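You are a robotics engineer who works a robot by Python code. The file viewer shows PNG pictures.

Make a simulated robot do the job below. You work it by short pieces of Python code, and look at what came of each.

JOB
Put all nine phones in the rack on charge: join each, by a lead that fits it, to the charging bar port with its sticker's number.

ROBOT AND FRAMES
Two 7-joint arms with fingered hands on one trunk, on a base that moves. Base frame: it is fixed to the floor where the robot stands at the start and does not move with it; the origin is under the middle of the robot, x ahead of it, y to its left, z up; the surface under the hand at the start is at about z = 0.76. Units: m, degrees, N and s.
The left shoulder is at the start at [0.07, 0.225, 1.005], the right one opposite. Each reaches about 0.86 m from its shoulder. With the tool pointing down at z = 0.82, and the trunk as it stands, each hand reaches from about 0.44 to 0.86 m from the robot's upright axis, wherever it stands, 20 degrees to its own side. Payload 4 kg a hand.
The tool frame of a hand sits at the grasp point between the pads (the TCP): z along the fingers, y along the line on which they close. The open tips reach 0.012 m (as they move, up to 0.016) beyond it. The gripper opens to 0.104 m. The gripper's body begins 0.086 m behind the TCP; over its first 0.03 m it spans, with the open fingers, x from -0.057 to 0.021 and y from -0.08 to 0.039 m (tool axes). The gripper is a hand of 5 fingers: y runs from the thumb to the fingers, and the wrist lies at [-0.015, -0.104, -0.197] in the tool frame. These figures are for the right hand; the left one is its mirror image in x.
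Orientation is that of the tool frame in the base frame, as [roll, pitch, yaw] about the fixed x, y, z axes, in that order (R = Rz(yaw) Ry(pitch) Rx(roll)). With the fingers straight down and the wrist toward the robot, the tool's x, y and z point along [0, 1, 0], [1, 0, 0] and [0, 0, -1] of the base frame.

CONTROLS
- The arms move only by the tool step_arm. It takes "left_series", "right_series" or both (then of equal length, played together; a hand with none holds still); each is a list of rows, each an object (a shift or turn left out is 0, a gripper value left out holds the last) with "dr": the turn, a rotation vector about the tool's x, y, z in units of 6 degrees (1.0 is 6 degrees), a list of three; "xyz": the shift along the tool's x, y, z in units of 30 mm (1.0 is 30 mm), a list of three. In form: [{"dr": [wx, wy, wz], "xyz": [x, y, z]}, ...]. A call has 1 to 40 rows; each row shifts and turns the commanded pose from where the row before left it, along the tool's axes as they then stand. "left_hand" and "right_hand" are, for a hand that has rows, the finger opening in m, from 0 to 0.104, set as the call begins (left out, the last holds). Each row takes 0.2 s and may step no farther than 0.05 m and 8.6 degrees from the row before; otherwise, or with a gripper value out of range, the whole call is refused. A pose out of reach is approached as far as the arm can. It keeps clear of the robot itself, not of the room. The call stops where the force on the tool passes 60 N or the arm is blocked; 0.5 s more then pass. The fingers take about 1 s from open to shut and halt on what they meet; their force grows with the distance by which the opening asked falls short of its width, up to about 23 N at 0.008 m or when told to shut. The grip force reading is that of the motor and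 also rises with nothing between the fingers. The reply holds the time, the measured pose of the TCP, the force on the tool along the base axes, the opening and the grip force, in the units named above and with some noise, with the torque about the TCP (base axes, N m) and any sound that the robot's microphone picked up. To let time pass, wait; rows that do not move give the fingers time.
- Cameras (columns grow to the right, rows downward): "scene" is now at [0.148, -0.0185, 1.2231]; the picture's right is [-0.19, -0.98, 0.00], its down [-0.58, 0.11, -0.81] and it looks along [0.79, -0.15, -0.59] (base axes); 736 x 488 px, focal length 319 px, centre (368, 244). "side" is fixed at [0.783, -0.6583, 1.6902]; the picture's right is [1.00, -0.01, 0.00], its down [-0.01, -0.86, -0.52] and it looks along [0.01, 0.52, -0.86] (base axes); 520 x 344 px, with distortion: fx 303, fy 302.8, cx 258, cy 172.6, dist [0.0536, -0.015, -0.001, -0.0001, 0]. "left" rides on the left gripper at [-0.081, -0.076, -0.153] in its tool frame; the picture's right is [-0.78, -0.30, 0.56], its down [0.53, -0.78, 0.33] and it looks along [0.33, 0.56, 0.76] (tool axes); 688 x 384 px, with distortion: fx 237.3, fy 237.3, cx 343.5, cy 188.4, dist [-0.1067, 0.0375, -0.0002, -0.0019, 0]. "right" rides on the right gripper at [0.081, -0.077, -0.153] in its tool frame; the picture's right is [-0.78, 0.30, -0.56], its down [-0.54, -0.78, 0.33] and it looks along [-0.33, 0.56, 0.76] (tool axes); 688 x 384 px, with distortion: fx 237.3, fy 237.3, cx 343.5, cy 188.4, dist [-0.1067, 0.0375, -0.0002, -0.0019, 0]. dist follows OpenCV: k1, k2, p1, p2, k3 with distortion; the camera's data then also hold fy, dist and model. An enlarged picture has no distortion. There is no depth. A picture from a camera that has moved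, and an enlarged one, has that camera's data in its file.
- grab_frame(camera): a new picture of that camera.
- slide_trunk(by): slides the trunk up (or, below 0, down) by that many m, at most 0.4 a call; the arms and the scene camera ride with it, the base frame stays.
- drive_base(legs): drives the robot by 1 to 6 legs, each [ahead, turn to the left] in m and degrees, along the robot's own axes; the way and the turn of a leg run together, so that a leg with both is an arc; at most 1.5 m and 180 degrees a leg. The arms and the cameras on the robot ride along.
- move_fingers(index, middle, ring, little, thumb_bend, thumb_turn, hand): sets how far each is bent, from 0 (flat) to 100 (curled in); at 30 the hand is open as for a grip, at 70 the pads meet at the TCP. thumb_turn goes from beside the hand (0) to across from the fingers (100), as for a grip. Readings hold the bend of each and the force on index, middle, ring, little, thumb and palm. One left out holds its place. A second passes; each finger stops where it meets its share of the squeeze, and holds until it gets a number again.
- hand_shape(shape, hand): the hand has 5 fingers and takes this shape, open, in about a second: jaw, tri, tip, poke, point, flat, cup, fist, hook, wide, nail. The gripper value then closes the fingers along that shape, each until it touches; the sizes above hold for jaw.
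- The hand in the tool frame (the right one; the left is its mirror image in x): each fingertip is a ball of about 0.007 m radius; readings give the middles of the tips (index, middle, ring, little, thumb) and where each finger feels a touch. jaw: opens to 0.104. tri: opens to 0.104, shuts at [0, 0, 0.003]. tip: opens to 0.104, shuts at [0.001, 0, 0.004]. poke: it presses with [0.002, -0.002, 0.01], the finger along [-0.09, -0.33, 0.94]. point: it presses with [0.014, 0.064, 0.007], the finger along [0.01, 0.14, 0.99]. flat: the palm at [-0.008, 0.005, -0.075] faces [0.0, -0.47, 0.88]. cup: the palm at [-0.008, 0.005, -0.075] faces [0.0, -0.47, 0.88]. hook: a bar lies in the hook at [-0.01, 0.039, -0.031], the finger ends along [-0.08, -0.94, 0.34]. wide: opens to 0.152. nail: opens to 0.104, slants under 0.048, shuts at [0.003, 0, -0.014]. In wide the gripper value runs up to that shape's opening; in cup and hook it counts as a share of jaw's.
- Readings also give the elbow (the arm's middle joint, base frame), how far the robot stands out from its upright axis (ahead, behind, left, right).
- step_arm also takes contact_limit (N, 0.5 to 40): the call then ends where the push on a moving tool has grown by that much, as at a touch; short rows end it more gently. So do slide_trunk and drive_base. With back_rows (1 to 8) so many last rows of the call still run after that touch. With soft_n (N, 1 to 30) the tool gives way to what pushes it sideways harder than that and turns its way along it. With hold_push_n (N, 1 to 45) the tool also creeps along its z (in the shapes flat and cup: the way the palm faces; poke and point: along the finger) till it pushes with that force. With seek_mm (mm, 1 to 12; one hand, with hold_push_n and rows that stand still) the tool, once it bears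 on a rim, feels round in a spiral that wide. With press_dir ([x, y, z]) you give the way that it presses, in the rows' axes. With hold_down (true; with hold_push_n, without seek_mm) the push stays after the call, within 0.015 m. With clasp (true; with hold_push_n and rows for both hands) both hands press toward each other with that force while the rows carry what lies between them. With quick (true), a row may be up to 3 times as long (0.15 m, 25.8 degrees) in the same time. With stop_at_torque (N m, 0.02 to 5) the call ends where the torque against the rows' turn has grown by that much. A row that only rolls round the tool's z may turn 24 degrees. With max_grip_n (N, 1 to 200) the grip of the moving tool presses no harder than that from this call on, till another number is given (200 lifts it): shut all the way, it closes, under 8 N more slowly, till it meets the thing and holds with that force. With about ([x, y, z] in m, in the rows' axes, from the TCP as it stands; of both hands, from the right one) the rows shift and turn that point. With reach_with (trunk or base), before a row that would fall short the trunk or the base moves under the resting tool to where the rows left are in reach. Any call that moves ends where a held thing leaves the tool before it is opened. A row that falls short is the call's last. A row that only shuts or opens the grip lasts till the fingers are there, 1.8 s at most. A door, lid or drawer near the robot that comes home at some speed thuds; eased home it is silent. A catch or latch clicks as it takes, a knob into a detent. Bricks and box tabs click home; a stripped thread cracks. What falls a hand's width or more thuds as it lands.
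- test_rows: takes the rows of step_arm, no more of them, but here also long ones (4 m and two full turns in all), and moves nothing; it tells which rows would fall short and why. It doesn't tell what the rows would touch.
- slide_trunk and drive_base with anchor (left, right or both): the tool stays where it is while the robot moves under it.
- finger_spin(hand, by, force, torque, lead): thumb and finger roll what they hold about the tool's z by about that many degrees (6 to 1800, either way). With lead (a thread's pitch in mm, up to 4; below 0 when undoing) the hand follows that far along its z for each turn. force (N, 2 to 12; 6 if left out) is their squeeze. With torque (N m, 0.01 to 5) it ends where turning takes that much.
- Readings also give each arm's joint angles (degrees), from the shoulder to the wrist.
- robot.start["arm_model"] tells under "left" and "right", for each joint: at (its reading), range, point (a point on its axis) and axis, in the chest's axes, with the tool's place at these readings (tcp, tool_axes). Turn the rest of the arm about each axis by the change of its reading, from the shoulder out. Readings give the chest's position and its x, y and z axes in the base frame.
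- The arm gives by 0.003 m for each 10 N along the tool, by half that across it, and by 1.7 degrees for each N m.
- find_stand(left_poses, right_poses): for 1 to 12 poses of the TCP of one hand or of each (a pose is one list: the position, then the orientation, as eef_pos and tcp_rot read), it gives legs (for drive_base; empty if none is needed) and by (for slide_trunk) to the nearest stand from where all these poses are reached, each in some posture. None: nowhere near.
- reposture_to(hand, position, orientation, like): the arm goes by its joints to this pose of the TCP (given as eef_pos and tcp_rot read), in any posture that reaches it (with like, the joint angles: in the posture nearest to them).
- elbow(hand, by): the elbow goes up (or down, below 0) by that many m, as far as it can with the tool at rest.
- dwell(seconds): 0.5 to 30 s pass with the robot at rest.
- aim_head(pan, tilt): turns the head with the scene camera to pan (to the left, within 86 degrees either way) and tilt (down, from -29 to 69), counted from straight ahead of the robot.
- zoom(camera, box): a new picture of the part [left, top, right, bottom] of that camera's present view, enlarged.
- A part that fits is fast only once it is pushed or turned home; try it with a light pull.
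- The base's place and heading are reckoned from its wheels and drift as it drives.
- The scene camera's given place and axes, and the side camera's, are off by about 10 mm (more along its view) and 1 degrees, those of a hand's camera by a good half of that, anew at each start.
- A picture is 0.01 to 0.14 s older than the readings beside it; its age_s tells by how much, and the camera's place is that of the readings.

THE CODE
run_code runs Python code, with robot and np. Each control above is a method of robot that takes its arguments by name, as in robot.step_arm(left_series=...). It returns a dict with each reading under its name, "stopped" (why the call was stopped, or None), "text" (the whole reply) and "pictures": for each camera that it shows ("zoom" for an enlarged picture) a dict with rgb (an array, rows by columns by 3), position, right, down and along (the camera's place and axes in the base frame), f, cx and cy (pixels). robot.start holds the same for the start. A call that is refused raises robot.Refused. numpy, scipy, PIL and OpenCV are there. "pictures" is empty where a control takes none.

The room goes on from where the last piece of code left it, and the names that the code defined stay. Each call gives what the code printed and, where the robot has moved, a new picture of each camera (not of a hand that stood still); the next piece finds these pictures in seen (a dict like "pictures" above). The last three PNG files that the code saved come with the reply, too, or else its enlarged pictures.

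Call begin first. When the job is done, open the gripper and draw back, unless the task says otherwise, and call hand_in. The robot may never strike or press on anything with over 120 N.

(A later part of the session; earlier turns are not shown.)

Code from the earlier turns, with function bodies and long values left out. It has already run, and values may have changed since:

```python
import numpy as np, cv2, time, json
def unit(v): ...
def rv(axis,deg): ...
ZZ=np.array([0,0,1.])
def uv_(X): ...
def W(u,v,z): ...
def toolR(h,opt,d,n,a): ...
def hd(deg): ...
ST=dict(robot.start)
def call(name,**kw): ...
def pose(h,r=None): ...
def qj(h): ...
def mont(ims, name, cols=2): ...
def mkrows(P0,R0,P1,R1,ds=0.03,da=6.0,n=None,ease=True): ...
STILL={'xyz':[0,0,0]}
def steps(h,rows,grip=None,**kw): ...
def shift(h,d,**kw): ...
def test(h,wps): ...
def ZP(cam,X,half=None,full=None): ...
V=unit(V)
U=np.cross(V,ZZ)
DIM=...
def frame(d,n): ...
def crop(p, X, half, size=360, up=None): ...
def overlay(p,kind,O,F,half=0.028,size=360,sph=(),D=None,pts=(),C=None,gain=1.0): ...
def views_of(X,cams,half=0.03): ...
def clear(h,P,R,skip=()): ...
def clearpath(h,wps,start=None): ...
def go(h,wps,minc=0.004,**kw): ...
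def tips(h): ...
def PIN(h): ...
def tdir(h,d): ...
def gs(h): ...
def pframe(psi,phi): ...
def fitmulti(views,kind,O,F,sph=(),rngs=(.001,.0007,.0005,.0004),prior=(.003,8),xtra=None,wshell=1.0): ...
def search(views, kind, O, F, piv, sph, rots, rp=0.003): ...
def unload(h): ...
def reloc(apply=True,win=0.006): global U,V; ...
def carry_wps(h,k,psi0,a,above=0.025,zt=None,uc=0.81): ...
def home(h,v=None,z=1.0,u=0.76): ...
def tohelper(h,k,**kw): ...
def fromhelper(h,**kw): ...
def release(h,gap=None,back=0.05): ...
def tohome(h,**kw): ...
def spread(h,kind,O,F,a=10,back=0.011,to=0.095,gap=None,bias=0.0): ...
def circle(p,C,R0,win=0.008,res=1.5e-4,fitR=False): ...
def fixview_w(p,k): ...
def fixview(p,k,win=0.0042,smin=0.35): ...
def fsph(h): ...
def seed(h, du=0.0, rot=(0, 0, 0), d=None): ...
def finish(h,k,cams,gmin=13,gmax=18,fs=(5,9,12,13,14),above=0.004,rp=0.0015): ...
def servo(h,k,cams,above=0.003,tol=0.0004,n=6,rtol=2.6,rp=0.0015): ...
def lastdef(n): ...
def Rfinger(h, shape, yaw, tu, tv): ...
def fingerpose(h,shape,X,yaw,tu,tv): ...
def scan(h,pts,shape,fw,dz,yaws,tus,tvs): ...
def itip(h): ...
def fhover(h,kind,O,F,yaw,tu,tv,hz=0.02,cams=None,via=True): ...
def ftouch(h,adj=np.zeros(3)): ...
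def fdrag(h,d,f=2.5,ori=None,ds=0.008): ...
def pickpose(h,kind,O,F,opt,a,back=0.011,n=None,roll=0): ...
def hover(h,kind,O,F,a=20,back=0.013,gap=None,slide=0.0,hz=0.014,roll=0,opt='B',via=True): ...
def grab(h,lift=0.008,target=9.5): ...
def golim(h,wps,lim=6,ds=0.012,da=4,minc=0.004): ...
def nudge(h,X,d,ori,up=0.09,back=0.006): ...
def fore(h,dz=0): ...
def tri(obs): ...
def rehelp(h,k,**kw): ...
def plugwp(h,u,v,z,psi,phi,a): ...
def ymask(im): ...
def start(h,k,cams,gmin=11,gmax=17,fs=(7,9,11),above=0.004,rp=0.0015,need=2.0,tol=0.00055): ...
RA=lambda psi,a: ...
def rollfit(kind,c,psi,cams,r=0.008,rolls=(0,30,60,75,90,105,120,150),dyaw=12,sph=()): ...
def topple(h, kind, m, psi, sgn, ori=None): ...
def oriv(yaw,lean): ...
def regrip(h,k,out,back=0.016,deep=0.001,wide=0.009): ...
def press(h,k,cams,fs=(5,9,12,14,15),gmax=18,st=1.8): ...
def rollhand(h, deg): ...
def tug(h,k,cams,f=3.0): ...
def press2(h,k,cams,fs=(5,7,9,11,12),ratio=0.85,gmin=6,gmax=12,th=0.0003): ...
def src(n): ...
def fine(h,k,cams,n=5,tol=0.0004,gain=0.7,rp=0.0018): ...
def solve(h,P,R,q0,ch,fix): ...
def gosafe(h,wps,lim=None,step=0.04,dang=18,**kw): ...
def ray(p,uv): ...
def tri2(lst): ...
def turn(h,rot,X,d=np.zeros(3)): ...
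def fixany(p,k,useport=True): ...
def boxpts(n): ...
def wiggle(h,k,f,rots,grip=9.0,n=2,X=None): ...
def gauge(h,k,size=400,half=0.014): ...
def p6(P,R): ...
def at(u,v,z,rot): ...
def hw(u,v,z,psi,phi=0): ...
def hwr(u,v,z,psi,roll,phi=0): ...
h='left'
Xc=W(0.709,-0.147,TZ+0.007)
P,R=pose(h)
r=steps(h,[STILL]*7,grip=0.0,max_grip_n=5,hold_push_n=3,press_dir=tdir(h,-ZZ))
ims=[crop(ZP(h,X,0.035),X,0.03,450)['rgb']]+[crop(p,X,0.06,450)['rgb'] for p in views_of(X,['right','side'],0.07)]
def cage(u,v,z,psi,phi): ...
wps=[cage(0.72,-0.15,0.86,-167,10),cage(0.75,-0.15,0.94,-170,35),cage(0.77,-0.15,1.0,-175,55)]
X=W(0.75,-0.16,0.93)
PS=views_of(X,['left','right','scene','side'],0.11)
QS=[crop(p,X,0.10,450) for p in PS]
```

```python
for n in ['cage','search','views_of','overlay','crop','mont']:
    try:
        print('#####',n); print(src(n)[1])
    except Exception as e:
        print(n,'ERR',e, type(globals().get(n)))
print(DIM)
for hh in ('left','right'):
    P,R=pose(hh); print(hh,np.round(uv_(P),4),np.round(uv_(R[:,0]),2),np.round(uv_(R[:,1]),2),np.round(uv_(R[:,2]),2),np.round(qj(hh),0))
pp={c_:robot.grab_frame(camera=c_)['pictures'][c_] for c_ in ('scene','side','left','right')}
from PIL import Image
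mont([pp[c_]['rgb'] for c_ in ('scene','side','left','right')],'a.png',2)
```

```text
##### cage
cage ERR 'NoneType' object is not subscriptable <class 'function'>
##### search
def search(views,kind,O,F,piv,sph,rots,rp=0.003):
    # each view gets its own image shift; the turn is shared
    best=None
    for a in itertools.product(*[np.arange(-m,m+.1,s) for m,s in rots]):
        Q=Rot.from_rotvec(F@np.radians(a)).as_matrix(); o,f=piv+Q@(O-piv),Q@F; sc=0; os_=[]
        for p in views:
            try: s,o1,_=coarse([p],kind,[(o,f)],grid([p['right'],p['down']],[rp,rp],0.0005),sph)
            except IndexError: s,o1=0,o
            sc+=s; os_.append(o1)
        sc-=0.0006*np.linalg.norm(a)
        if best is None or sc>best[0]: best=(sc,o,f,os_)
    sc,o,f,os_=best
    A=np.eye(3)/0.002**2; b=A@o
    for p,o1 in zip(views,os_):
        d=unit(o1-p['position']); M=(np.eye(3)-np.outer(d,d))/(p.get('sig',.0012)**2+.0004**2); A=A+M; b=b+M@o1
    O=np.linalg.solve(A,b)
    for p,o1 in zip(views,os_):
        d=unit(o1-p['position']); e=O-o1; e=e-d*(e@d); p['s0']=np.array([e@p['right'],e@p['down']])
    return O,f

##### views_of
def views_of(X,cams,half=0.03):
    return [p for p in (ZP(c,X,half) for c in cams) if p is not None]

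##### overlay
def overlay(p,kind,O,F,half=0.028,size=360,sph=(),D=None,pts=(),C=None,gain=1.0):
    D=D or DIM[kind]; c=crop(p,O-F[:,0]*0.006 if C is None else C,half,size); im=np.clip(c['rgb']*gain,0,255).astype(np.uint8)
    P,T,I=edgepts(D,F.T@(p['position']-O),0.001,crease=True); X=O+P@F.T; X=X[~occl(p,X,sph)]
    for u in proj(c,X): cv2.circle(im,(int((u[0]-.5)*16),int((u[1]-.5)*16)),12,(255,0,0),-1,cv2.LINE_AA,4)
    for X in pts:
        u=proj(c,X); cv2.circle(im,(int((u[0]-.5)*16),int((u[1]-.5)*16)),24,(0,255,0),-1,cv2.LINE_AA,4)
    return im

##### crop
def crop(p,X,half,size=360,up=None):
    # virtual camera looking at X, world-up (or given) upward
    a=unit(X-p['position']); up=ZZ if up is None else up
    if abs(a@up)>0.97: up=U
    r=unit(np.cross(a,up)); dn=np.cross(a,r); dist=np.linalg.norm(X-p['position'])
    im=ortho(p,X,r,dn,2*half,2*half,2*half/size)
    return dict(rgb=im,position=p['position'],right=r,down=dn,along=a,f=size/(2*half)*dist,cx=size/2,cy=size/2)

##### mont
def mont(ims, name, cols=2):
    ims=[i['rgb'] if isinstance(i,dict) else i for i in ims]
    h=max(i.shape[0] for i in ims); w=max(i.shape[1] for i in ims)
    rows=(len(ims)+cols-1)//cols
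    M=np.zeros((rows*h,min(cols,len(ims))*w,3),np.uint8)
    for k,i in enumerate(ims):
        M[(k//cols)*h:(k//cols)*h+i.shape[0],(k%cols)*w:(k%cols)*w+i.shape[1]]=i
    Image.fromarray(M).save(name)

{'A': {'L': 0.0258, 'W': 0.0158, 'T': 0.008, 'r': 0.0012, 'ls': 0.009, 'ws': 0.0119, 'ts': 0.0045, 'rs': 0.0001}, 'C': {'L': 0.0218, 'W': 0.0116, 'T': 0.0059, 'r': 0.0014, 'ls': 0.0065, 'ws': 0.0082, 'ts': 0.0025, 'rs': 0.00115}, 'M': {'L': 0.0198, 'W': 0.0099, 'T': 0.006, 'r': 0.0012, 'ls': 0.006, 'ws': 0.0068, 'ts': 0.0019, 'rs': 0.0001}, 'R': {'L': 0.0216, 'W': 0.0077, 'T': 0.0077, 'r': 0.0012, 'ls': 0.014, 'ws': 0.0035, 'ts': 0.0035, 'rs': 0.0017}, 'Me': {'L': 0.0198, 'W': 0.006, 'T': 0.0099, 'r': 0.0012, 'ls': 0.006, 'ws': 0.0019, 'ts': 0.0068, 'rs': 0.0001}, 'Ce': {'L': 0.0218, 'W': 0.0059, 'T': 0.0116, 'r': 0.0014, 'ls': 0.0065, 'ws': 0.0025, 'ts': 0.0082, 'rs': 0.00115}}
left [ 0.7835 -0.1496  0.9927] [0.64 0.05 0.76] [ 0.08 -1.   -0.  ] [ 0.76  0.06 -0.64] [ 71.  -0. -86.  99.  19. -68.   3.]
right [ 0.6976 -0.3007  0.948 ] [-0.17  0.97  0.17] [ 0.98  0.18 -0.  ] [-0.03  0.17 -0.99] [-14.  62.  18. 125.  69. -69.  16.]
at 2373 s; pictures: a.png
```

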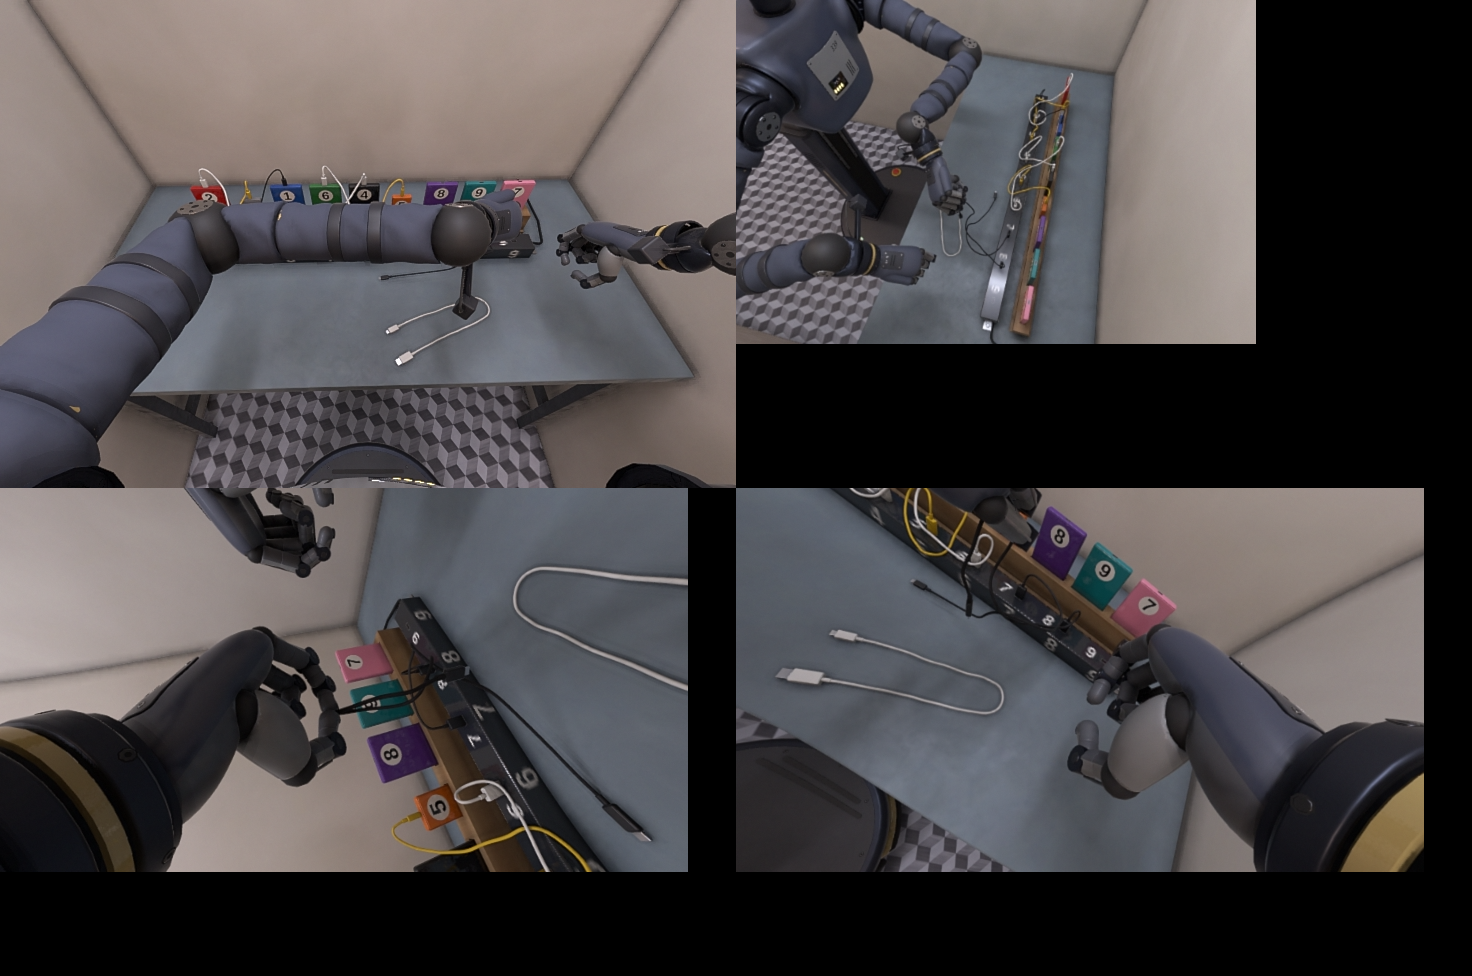

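```python
import inspect
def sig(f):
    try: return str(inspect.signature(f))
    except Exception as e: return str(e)
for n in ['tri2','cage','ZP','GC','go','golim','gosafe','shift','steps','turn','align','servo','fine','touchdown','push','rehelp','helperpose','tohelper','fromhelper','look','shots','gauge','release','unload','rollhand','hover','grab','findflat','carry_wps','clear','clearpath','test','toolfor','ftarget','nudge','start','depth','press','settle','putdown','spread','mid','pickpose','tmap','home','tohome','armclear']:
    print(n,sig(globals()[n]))
X0=W(0.76,-0.16,0.89)
QS=[crop(ZP(c_,X0,0.06),X0,0.05,500) for c_ in ('left','right','side')]
mont([np.clip(q['rgb']*1.6,0,255).astype(np.uint8) for q in QS],'a.png',3)
for q in QS: print(np.round(uv_(q['position']),3))
```

```text
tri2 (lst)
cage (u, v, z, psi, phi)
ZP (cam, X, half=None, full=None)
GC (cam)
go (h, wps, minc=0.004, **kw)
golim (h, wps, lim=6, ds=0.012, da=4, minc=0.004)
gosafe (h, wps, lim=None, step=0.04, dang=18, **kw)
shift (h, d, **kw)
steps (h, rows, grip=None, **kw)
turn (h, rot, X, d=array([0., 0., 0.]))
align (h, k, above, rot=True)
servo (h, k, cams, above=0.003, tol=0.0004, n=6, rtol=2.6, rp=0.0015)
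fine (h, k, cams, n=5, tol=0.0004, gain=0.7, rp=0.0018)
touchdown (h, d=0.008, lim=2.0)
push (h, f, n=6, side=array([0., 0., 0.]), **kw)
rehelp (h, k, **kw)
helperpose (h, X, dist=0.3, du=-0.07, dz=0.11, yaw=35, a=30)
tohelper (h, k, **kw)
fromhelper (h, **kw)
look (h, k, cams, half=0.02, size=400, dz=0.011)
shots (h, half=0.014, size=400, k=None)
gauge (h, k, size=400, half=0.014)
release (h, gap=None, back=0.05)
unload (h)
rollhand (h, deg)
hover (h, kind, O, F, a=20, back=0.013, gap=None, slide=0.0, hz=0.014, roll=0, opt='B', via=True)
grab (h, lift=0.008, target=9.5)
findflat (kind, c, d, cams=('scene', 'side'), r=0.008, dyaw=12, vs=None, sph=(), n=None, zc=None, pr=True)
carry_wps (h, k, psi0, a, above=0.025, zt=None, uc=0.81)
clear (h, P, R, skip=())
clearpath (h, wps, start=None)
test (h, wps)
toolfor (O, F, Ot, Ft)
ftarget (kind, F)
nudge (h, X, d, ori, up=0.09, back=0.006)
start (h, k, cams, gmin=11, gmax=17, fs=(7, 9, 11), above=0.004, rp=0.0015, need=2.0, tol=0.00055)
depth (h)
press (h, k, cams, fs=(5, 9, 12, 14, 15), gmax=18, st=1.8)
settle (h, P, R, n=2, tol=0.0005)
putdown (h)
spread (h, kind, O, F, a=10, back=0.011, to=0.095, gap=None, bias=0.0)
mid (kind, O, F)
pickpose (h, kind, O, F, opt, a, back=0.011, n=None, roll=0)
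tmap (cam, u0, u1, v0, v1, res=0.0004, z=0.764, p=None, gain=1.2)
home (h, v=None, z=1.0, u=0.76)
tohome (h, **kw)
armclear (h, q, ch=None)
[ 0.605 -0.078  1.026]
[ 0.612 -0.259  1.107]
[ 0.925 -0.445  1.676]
at 2373 s; pictures: a.png
```

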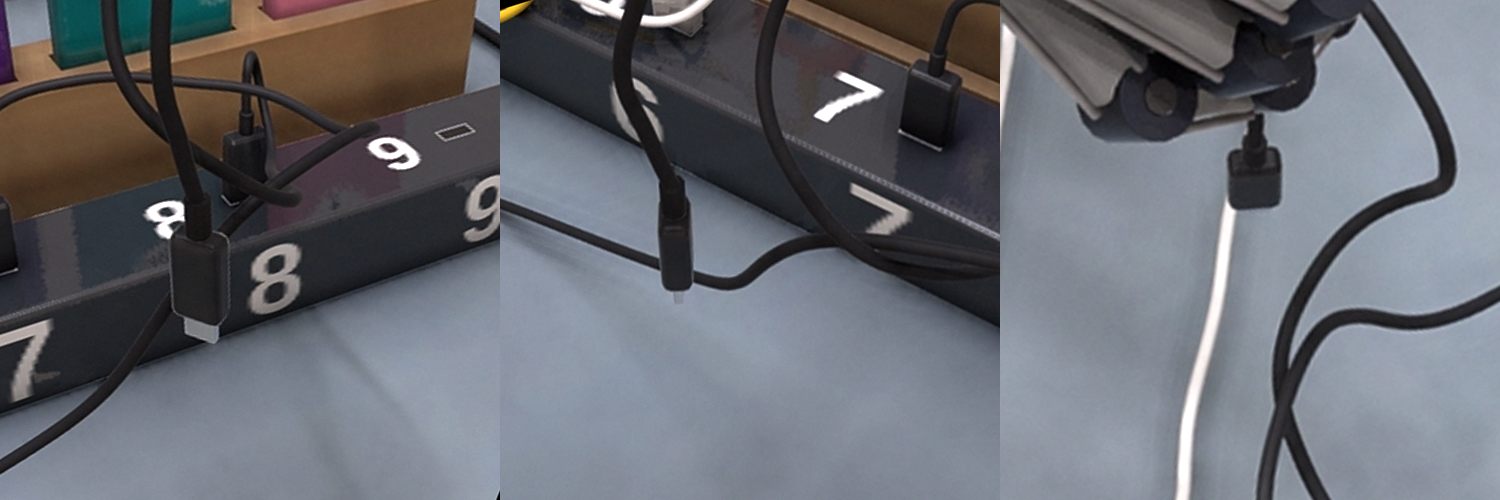

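```python
a=tri2([(QS[0],(201,318)),(QS[1],(177,289))]); b=tri2([(QS[0],(199,238)),(QS[1],(175,222))])
print(a,b)
a=np.array(a[0] if isinstance(a,tuple) else a); b=np.array(b[0] if isinstance(b,tuple) else b)
print(uv_(a),uv_(b),np.linalg.norm(a-b))
d=unit(a-b); print(uv_(d))
vs=[ZP(c_,a,0.03) for c_ in ('left','right')]
wd=unit((a-QS[1]['position'])*np.array([1,1,0])); n_=np.cross(d,wd)
F=frame(d,n_); O=a.copy()
O1,F1=search(vs,'M',O,F,O-d*0.01,[],((20,5),(6,3),(6,3)),0.003)
O1,F1,vv,q,S=fitmulti(vs,'M',O1,F1)
print(q,S,uv_(O1),np.round(uv_(F1[:,0]),2),np.round(uv_(F1[:,1]),2),np.round(uv_(F1[:,2]),2))
mont([overlay(p,'M',O1,F1,0.025,500,gain=1.8) for p in vv],'a.png',2)
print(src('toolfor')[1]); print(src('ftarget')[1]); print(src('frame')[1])
```

```text
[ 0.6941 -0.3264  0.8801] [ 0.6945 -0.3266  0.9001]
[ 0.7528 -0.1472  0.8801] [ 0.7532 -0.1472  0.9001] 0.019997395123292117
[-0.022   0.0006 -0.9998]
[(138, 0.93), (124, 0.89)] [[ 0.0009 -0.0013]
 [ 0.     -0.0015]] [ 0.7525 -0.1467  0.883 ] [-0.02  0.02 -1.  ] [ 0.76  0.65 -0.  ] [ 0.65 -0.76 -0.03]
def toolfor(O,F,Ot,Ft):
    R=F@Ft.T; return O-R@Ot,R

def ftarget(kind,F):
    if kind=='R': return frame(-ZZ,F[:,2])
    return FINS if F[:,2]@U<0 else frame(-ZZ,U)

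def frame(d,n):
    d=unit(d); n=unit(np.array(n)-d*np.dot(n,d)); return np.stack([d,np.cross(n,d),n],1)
at 2373 s; pictures: a.png
```

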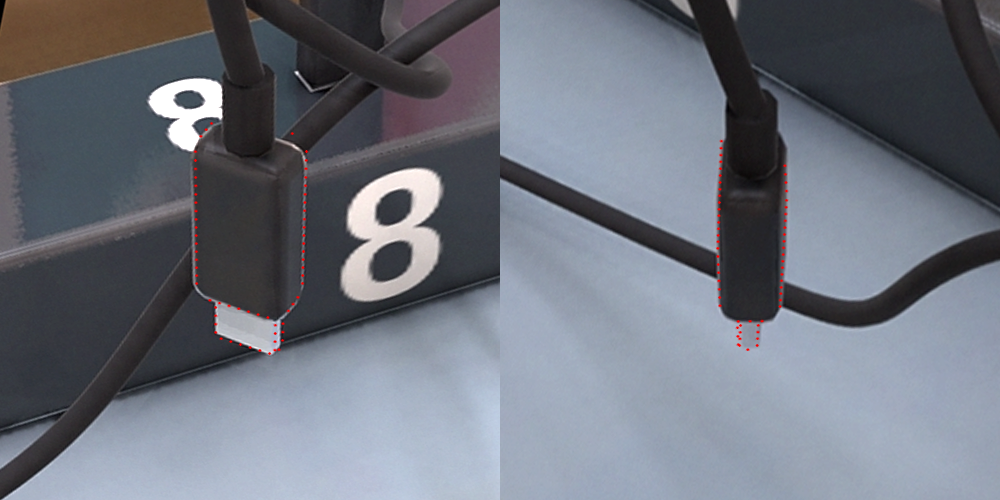

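```python
def hang(O0,F0,cams=('left','right'),rots=((30,6),(8,4),(8,4)),rp=0.006,kind='M'):
    vs=[p for p in (ZP(c_,O0-F0[:,0]*0.008,0.035) for c_ in cams) if p is not None]
    sph=fsph('right')
    O1,F1=search(vs,kind,O0,F0,O0-F0[:,0]*0.01,sph,rots,rp)
    O1,F1,vv,q,S=fitmulti(vs,kind,O1,F1,sph)
    n=uv_(F1[:,2]); print('hang',q,np.round(S*1000,1).tolist(),'O',np.round(uv_(O1),4),'d',np.round(uv_(F1[:,0]),2),'psi n',round(np.degrees(np.arctan2(n[1],n[0]))%360,1))
    return O1,F1,vv
if F1[:,2]@U>0: F1=frame(F1[:,0],-F1[:,2])
OH,FH=O1,F1
P,R=pose('left'); Xc=P+R@PIN('left'); Q=rv(ZZ,25)
wp=[(Xc+Q@(P-Xc),Q@R)]
print(uv_(Xc),test('left',wp)[:200],clearpath('left',wp))
go('left',wp,ds=0.01,da=2); call('dwell',seconds=1.5)
X0=W(0.76,-0.15,0.89)
QS=[crop(ZP(c_,X0,0.06),X0,0.05,500) for c_ in ('left','right','side')]
mont([np.clip(q['rgb']*1.6,0,255).astype(np.uint8) for q in QS],'a.png',3)
```

```text
[ 0.7708 -0.1506  1.0001] every row is in reach
left fingertips at the last pose, as now bent (base frame): [[0.71, -0.335, 0.997], [0.685, -0.338, 1.036], [0.69, -0.336, 1.054], [0.693, -0.333, 1.066], [0.707, -0.326, 1.001]] (0.2042, 'pip_m', 'ph8')
at 2378 s; pictures: scene, left, side, a.png
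```

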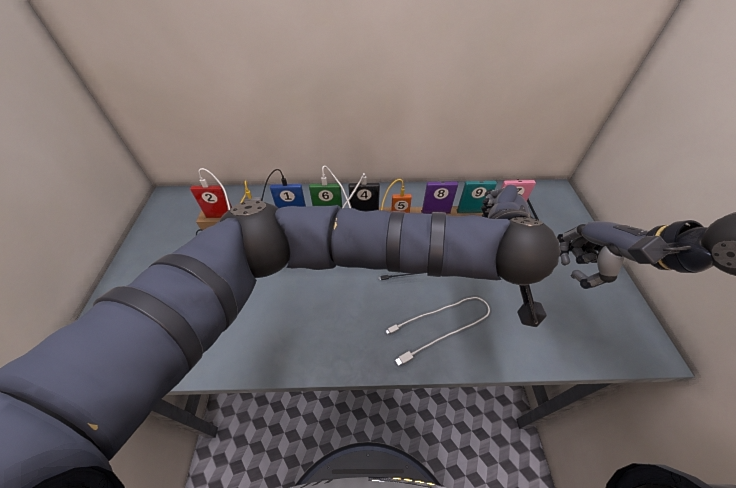

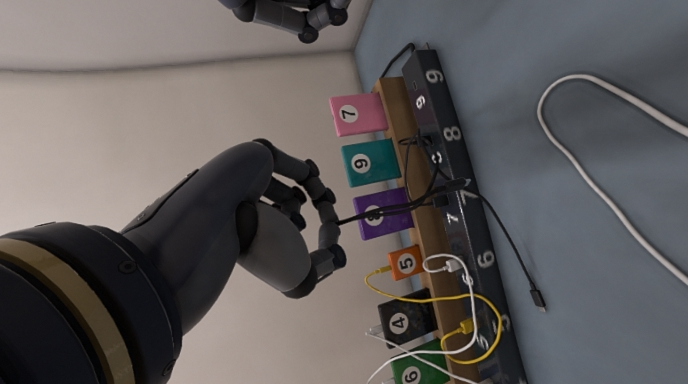

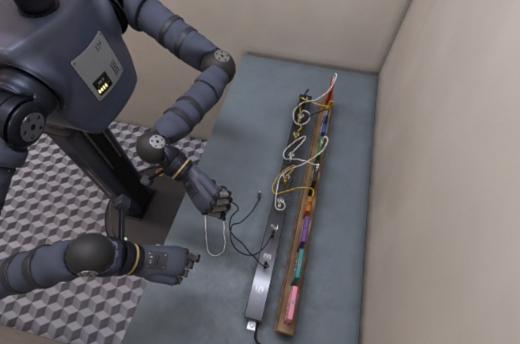

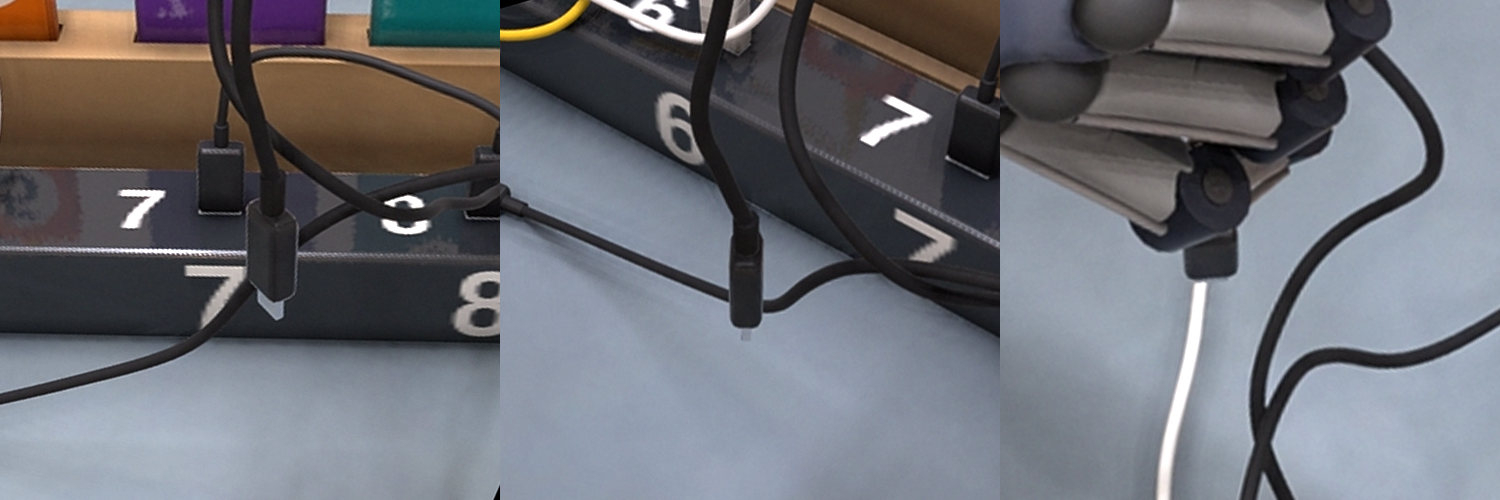

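```python
P,R=pose('left'); Xc=P+R@PIN('left'); Q=rv(ZZ,-40)
wp=[(Xc+Q@(P-Xc),Q@R)]
go('left',wp,ds=0.01,da=2); call('dwell',seconds=1.5)
X0=W(0.76,-0.15,0.89)
QS=[crop(ZP(c_,X0,0.06),X0,0.05,500) for c_ in ('left','right','side')]
mont([np.clip(q['rgb']*1.6,0,255).astype(np.uint8) for q in QS],'a.png',3)
print(np.round(qj('left')),uv_(ST['left_elbow']))
def rgrab(X,psi,a=0,phi=90,deep=0.0):
    Fp=pframe(psi,phi); R=toolR('right','B',Fp[:,0],Fp[:,2],a); return X-R@np.array([0.003,0,-0.0145]),R
print(ST['right_fingertips'],ST['right_finger_gap'])
for psi in (130,145,160):
    P,R=rgrab(W(0.7525,-0.147,0.897),psi)
    print(psi,test('right',[(P-R[:,2]*0.05,R),(P,R)])[:400],clear('right',P,R))
```

```text
[ 76.   6. -89. 100.  30. -51.  -6.] [0.6734 0.2868 1.1272]
[[0.0031, 0.0152, -0.0124], [-0.0095, -0.0042, -0.0467], [-0.0252, -0.0075, -0.0562], [-0.0358, -0.0075, -0.0607], [0.0016, -0.0147, -0.0154]] 0.0146
130 every row is in reach
right fingertips at the last pose, as now bent (base frame): [[0.71, -0.321, 0.899], [0.678, -0.298, 0.911], [0.671, -0.292, 0.927], [0.668, -0.287, 0.938], [0.682, -0.332, 0.9]] (0.031, 'cam', 'table')
145 every row is in reach
right fingertips at the last pose, as now bent (base frame): [[0.708, -0.317, 0.899], [0.671, -0.304, 0.911], [0.663, -0.299, 0.927], [0.658, -0.295, 0.938], [0.684, -0.335, 0.9]] (0.031, 'cam', 'table')
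160 every row is in reach
right fingertips at the last pose, as now bent (base frame): [[0.705, -0.314, 0.899], [0.666, -0.311, 0.911], [0.657, -0.309, 0.927], [0.652, -0.306, 0.938], [0.687, -0.338, 0.9]] (0.031, 'cam', 'table')
at 2384 s; pictures: scene, left, side, a.png
```

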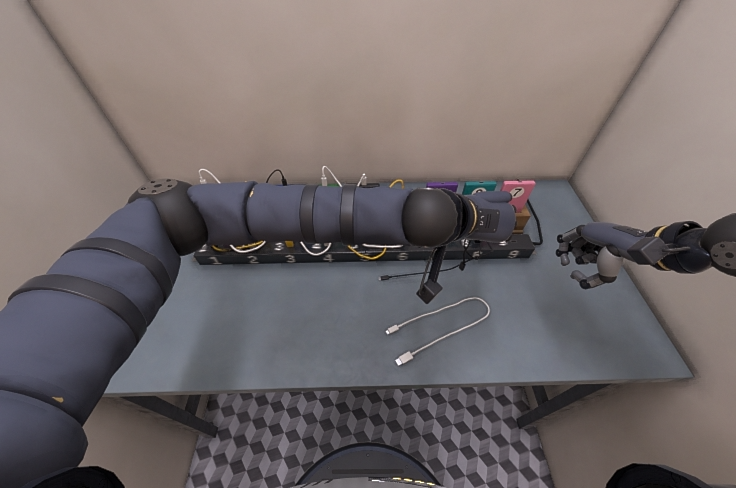

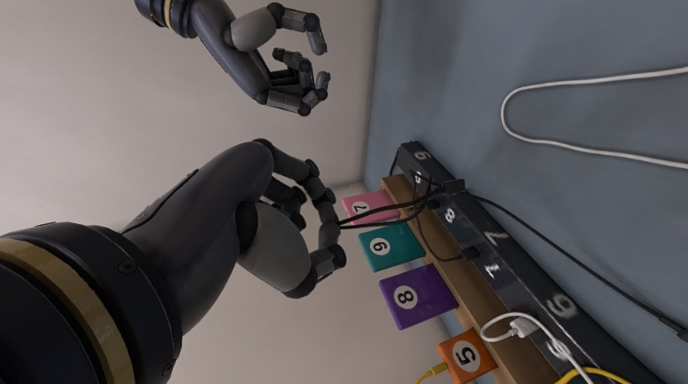

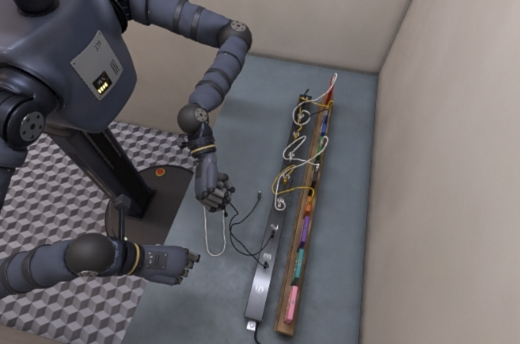

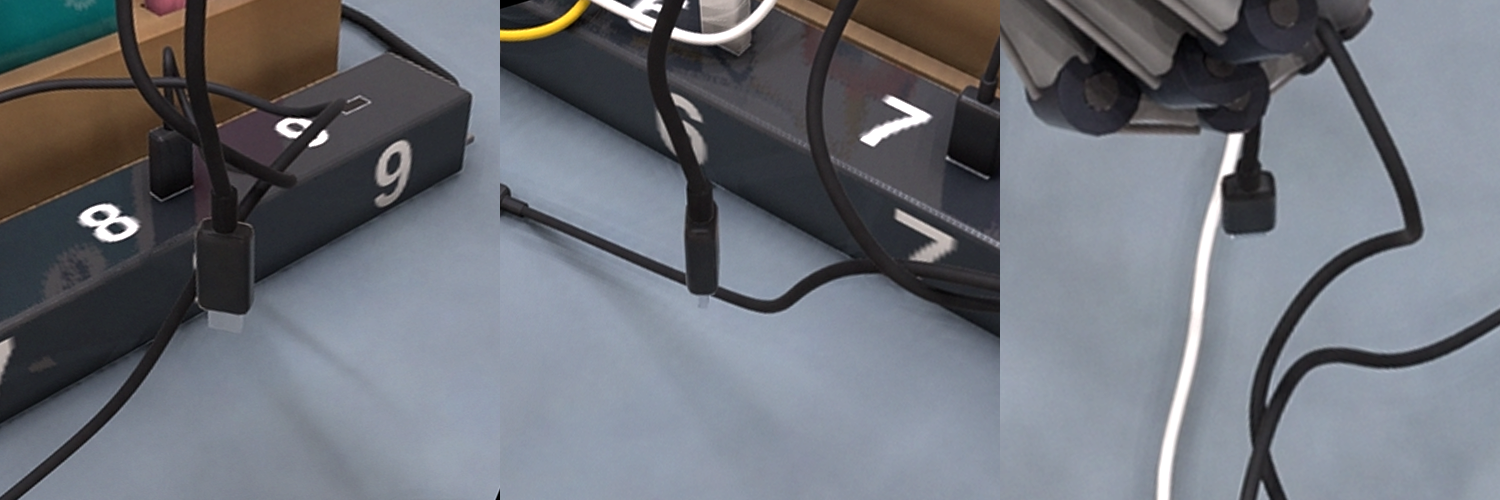

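```python
a=tri2([(QS[0],(225,312)),(QS[1],(203,292))]); a=np.array(a)
OH,FH,vv=hang(a,FH,rots=((18,6),(4,4),(4,4)),rp=0.004)
XG=OH-FH[:,0]*0.014
w1=rgrab(W(0.70,-0.29,0.92),140,phi=50); w2=rgrab(W(0.70,-0.25,0.90),140); w3=rgrab(XG+hd(132)*0.06,132)
wps=[w1,w2,(w3[0]-V*0.05-U*0.012,w3[1]),w3]
print(test('right',wps)[:300],clearpath('right',wps))
steps('right',[STILL]*3,grip=0.026)
gosafe('right',wps)
OH,FH,vv=hang(OH,FH,rots=((12,6),(4,4),(4,4)),rp=0.006)
mont([overlay(p,'M',OH,FH,0.035,500,gain=1.8,sph=fsph('right')) for p in vv],'a.png',2)
```

```text
hang [(140, 0.74), (123, 0.9)] [[1.0, -1.4], [1.1, -1.5]] O [ 0.7564 -0.1415  0.881 ] d [-0.01  0.03 -1.  ] psi n 133.4
every row is in reach
right fingertips at the last pose, as now bent (base frame): [[0.687, -0.263, 0.897], [0.654, -0.242, 0.909], [0.647, -0.236, 0.925], [0.643, -0.231, 0.936], [0.659, -0.276, 0.898]] (0.0365, 'cam', 'table')
wp [ 0.7115 -0.2989  0.9124] elbow [ 0.2733 -0.4564  1.0493] [-30.  59.   6. 137.  12. -44. -15.] (0.0612, 'forearm0.0', 'wallR')
wp [ 0.7122 -0.2597  0.9022] elbow [ 0.181  -0.2277  0.9247] [-33.  10.   2. 126. -57.  -7. -23.] (0.0532, 'cam', 'table')
wp [ 0.7147 -0.1578  0.8969] elbow [ 0.2375 -0.2392  0.9025] [-22.  14. -28. 122. -83. -42.  -9.] (0.0426, 'cam', 'table')
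wp [ 0.7244 -0.1074  0.9003] elbow [ 0.2762 -0.2255  0.8886] [-15.  12. -38. 117. -83. -51. -12.] (0.0392, 'cam', 'table')
hang [(137, 0.96), (149, 0.82)] [[0.6, -2.1], [1.8, -1.1]] O [ 0.7548 -0.1418  0.8823] d [ 0.04 -0.02 -1.  ] psi n 123.9
at 2399 s; pictures: scene, right, side, a.png
```

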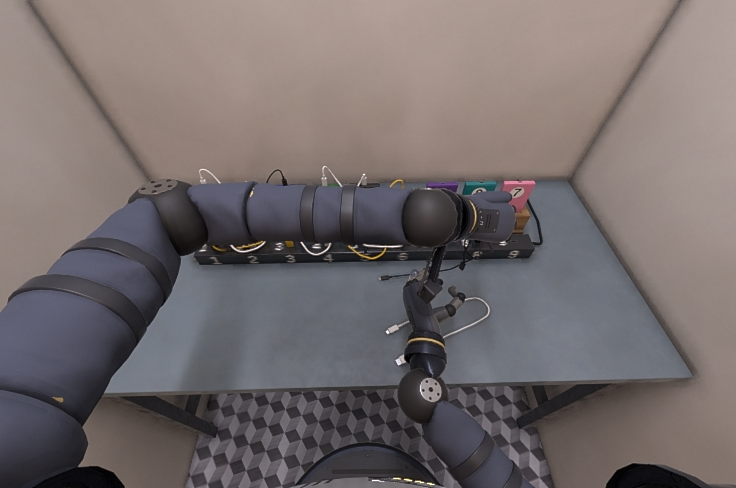

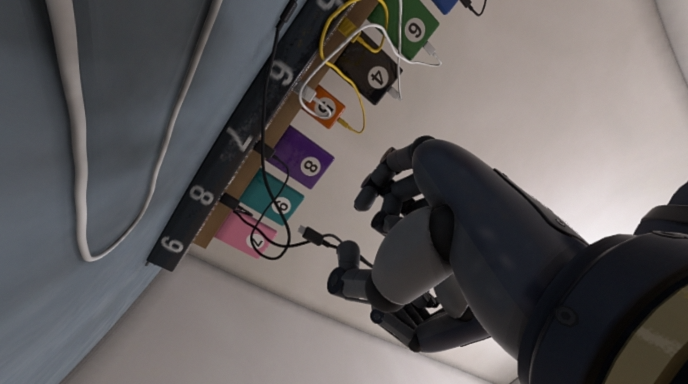

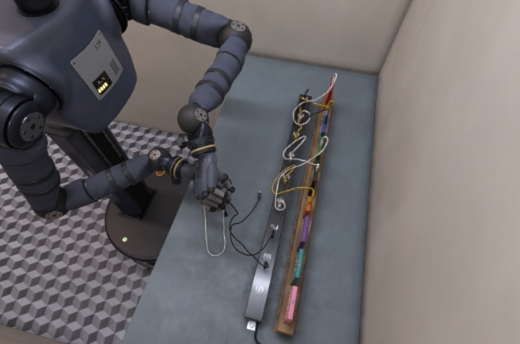

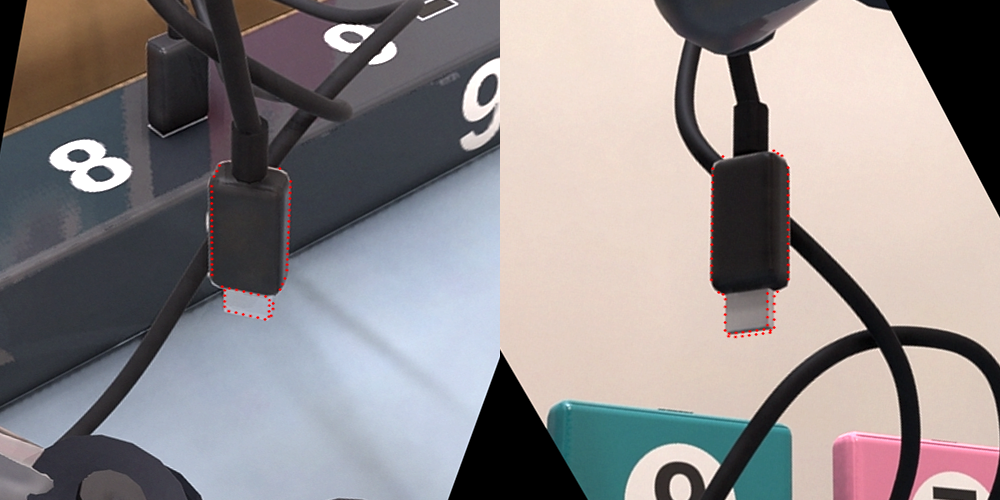

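```python
def hang(O0,F0,cams=('left','right'),rots=((12,6),(4,4),(4,4)),rp=0.004,kind='M',own='right'):
    vs=[p for p in (ZP(c_,O0-F0[:,0]*0.008,0.035) for c_ in cams) if p is not None]
    for p in vs: p['sig']=0.0001 if p['cam']==own else 0.0015
    sph=fsph(own)
    O1,F1=search(vs,kind,O0,F0,O0-F0[:,0]*0.01,sph,rots,rp)
    O1,F1,vv,q,S=fitmulti(vs,kind,O1,F1,sph)
    n=uv_(F1[:,2]); t=tips(own)[[0,4]]
    print('hang',q,np.round(S*1000,1).tolist(),'O',np.round(uv_(O1),4),'d',np.round(uv_(F1[:,0]),2),'psi n',round(np.degrees(np.arctan2(n[1],n[0]))%360,1),'tips in plug frame',np.round((t-O1)@F1*1000,1).tolist())
    return O1,F1,vv
def tipdots(im_c,h):
    pass
FH=pframe(131,90)
OH,FH,vv=hang(OH,FH)
XG=OH+ZZ*0.014
P,R=pose('right'); t=tips('right')[[0,4]]; print(np.array(ST['right_fingertips'])[[0,4]])
d=XG+hd(132)*0.012-t.mean(0); print(np.round(uv_(d)*1000,1))
shift('right',d,ds=0.008); steps('right',[STILL]*3)
OH,FH,vv=hang(OH,FH)
mont([overlay(p,'M',OH,FH,0.035,500,gain=1.8,sph=fsph('right'),pts=list(tips('right')[[0,4]])) for p in vv]+[np.clip(crop(ZP('side',OH,0.05),OH+ZZ*0.01,0.035,500)['rgb']*1.6,0,255).astype(np.uint8)],'a.png',3)
```

```text
hang [(137, 0.92), (149, 0.83)] [[0.6, -4.0], [0.0, -0.0]] O [ 0.7539 -0.1434  0.8816] d [ 0.04 -0.01 -1.  ] psi n 123.8 tips in plug frame [[-19.0, -14.0, 62.3], [-19.4, 27.4, 57.7]]
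[[ 0.0012  0.0201 -0.0139]
 [ 0.0018 -0.0215 -0.0151]]
[ 31.7 -37.4  -3.2]
hang [(0, 0), (150, 0.93)] [[0.0, -0.0], [-0.0, 0.0]] O [ 0.7536 -0.142   0.8811] d [-0.07  0.03 -1.  ] psi n 126.2 tips in plug frame [[-13.7, -18.0, 13.1], [-11.9, 23.5, 10.0]]
at 2402 s; pictures: scene, right, side, a.png
```

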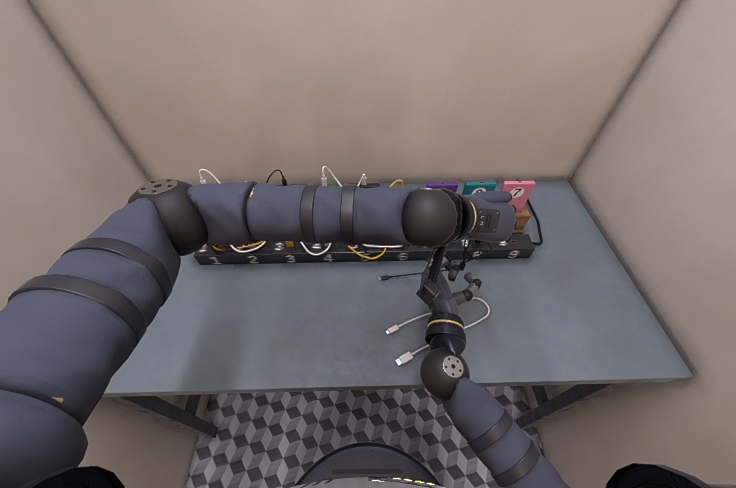

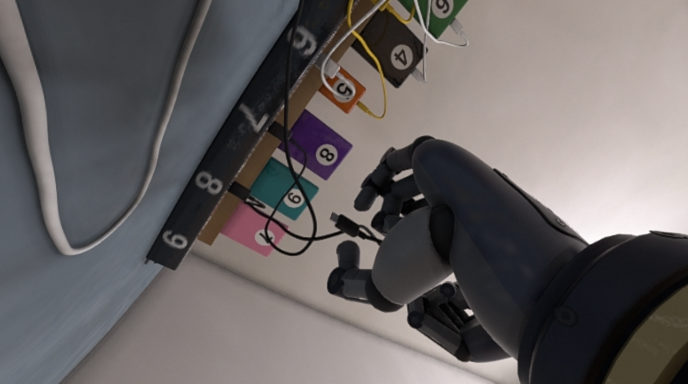

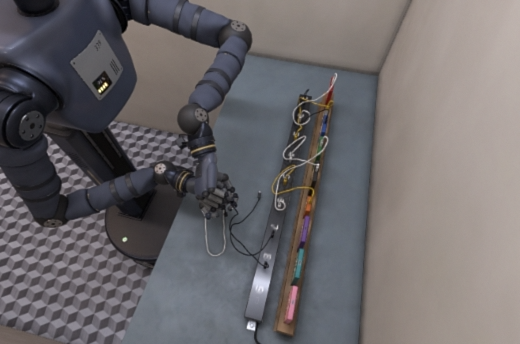

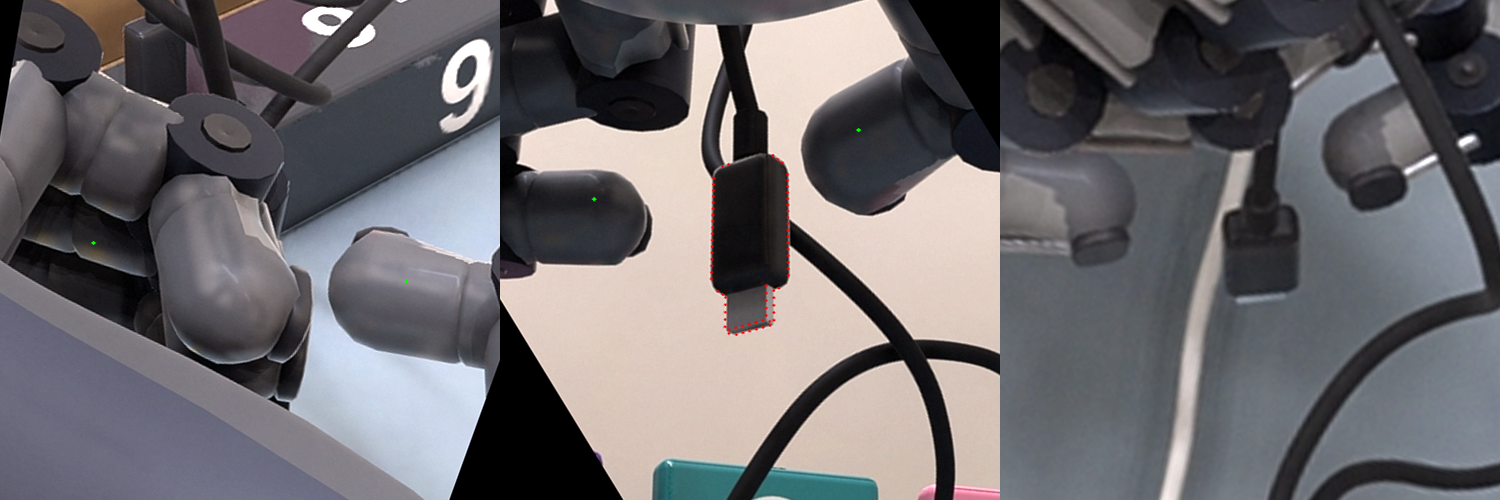

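```python
t=tips('right')[[0,4]]; XG=OH+ZZ*0.0135
d=XG-t.mean(0); print(np.round(uv_(d)*1000,1))
shift('right',d,ds=0.004); steps('right',[STILL]*4,grip=0.018)
OH,FH,vv=hang(OH,pframe(129,90),cams=('right','side'))
mont([overlay(p,'M',OH,FH,0.028,600,gain=1.8,sph=fsph('right'),pts=list(tips('right')[[0,4]])) for p in vv],'a.png',3)
```

```text
[ 8.1 -7.3 -0.1]
hang [(135, 0.97), (115, 0.77)] [[0.0, -0.0], [-0.7, 2.0]] O [ 0.7545 -0.1436  0.8818] d [-0.05  0.02 -1.  ] psi n 127.1 tips in plug frame [[-11.2, -16.7, 3.2], [-11.3, 15.6, 2.0]]
at 2404 s; pictures: scene, right, side, a.png
```

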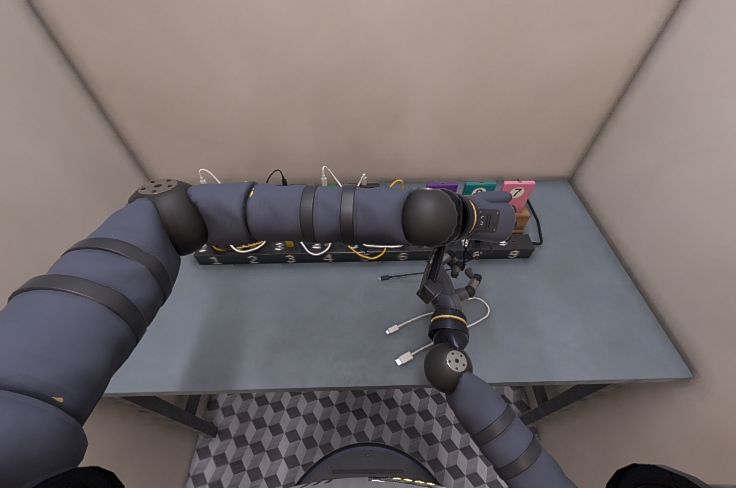

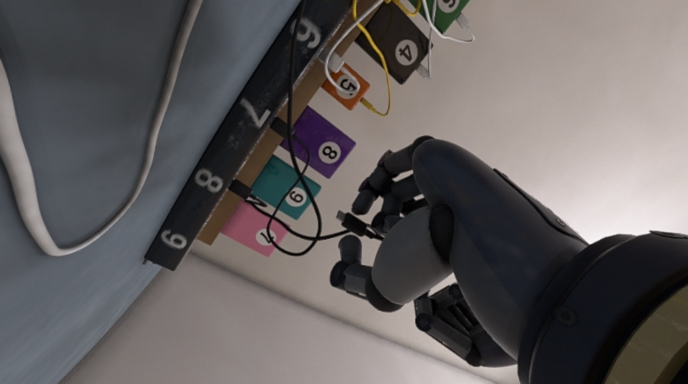

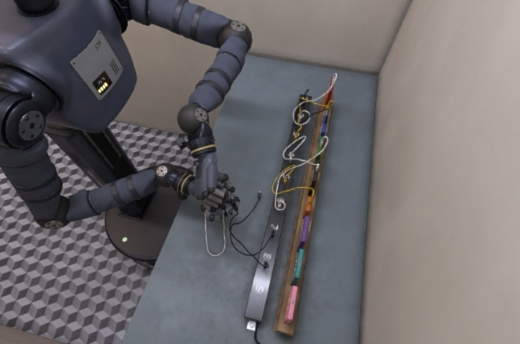

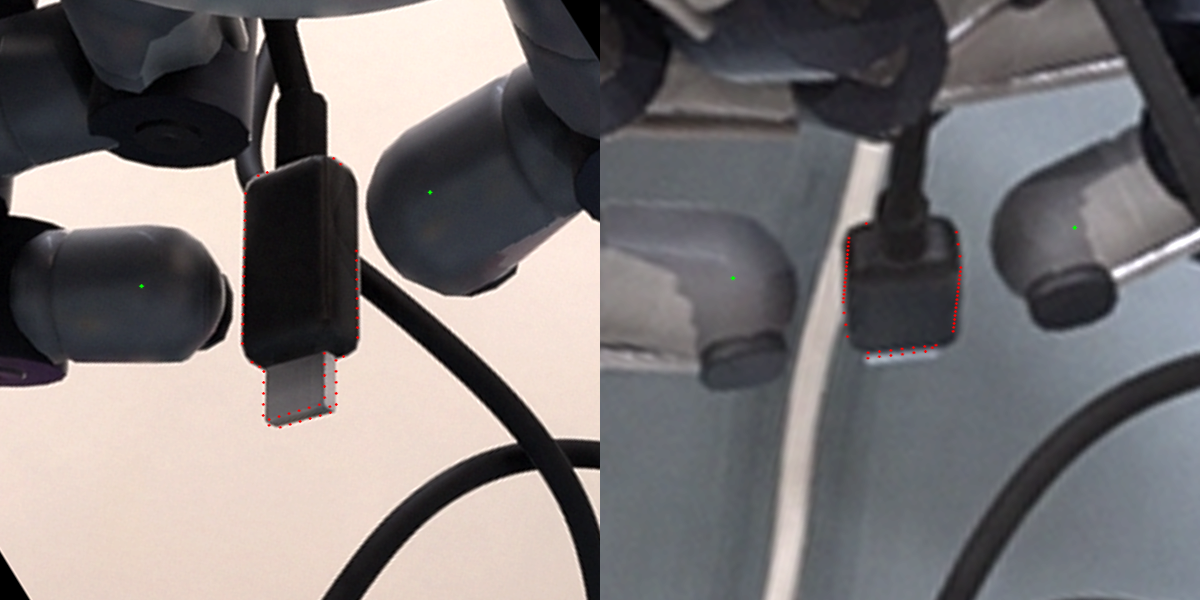

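```python
t=tips('right')[[0,4]]; XG=OH+ZZ*0.013
d=XG-t.mean(0); print(np.round(uv_(d)*1000,1))
shift('right',d,ds=0.002); steps('right',[STILL]*3)
OH,FH,vv=hang(OH,pframe(129,90),cams=('right','side'))
ims=[overlay(p,'M',OH,FH,0.028,500,gain=1.8,sph=fsph('right'),pts=list(tips('right')[[0,4]])) for p in vv]
steps('right',[STILL]*6,grip=0.0,max_grip_n=5); gs('right')
OH,FH,vv=hang(OH,pframe(129,90),cams=('right','side'))
ims+=[overlay(p,'M',OH,FH,0.028,500,gain=1.8,sph=fsph('right'),pts=list(tips('right')[[0,4]])) for p in vv]
mont(ims,'a.png',2)
```

```text
[ 0.5 -2.2  1.6]
hang [(150, 0.95), (115, 0.73)] [[0.0, -0.0], [-0.7, 2.0]] O [ 0.7543 -0.1435  0.8815] d [-0.06  0.03 -1.  ] psi n 125.2 tips in plug frame [[-13.3, -16.1, 1.5], [-13.2, 16.1, -0.7]]
gap 0.007 motor 5.2 ff [3.8, 0.0, 0.1, 0.0, 3.8] tips [0.0043, 0.0089, -0.0142] [0.0019, -0.0128, -0.0158] touch ([0.0037, 0.0042, -0.0145], [0.0031, -0.0064, -0.0151]) F [-0.6, -0.6, -0.3] z 0.8975
hang [(118, 0.93), (81, 0.85)] [[0.0, -0.0], [-0.5, 1.8]] O [ 0.753  -0.1464  0.8824] d [ 0.03 -0.19 -0.98] psi n 127.6 tips in plug frame [[-12.1, -11.7, -0.2], [-12.5, 10.2, -0.6]]
at 2408 s; pictures: scene, right, side, a.png
```

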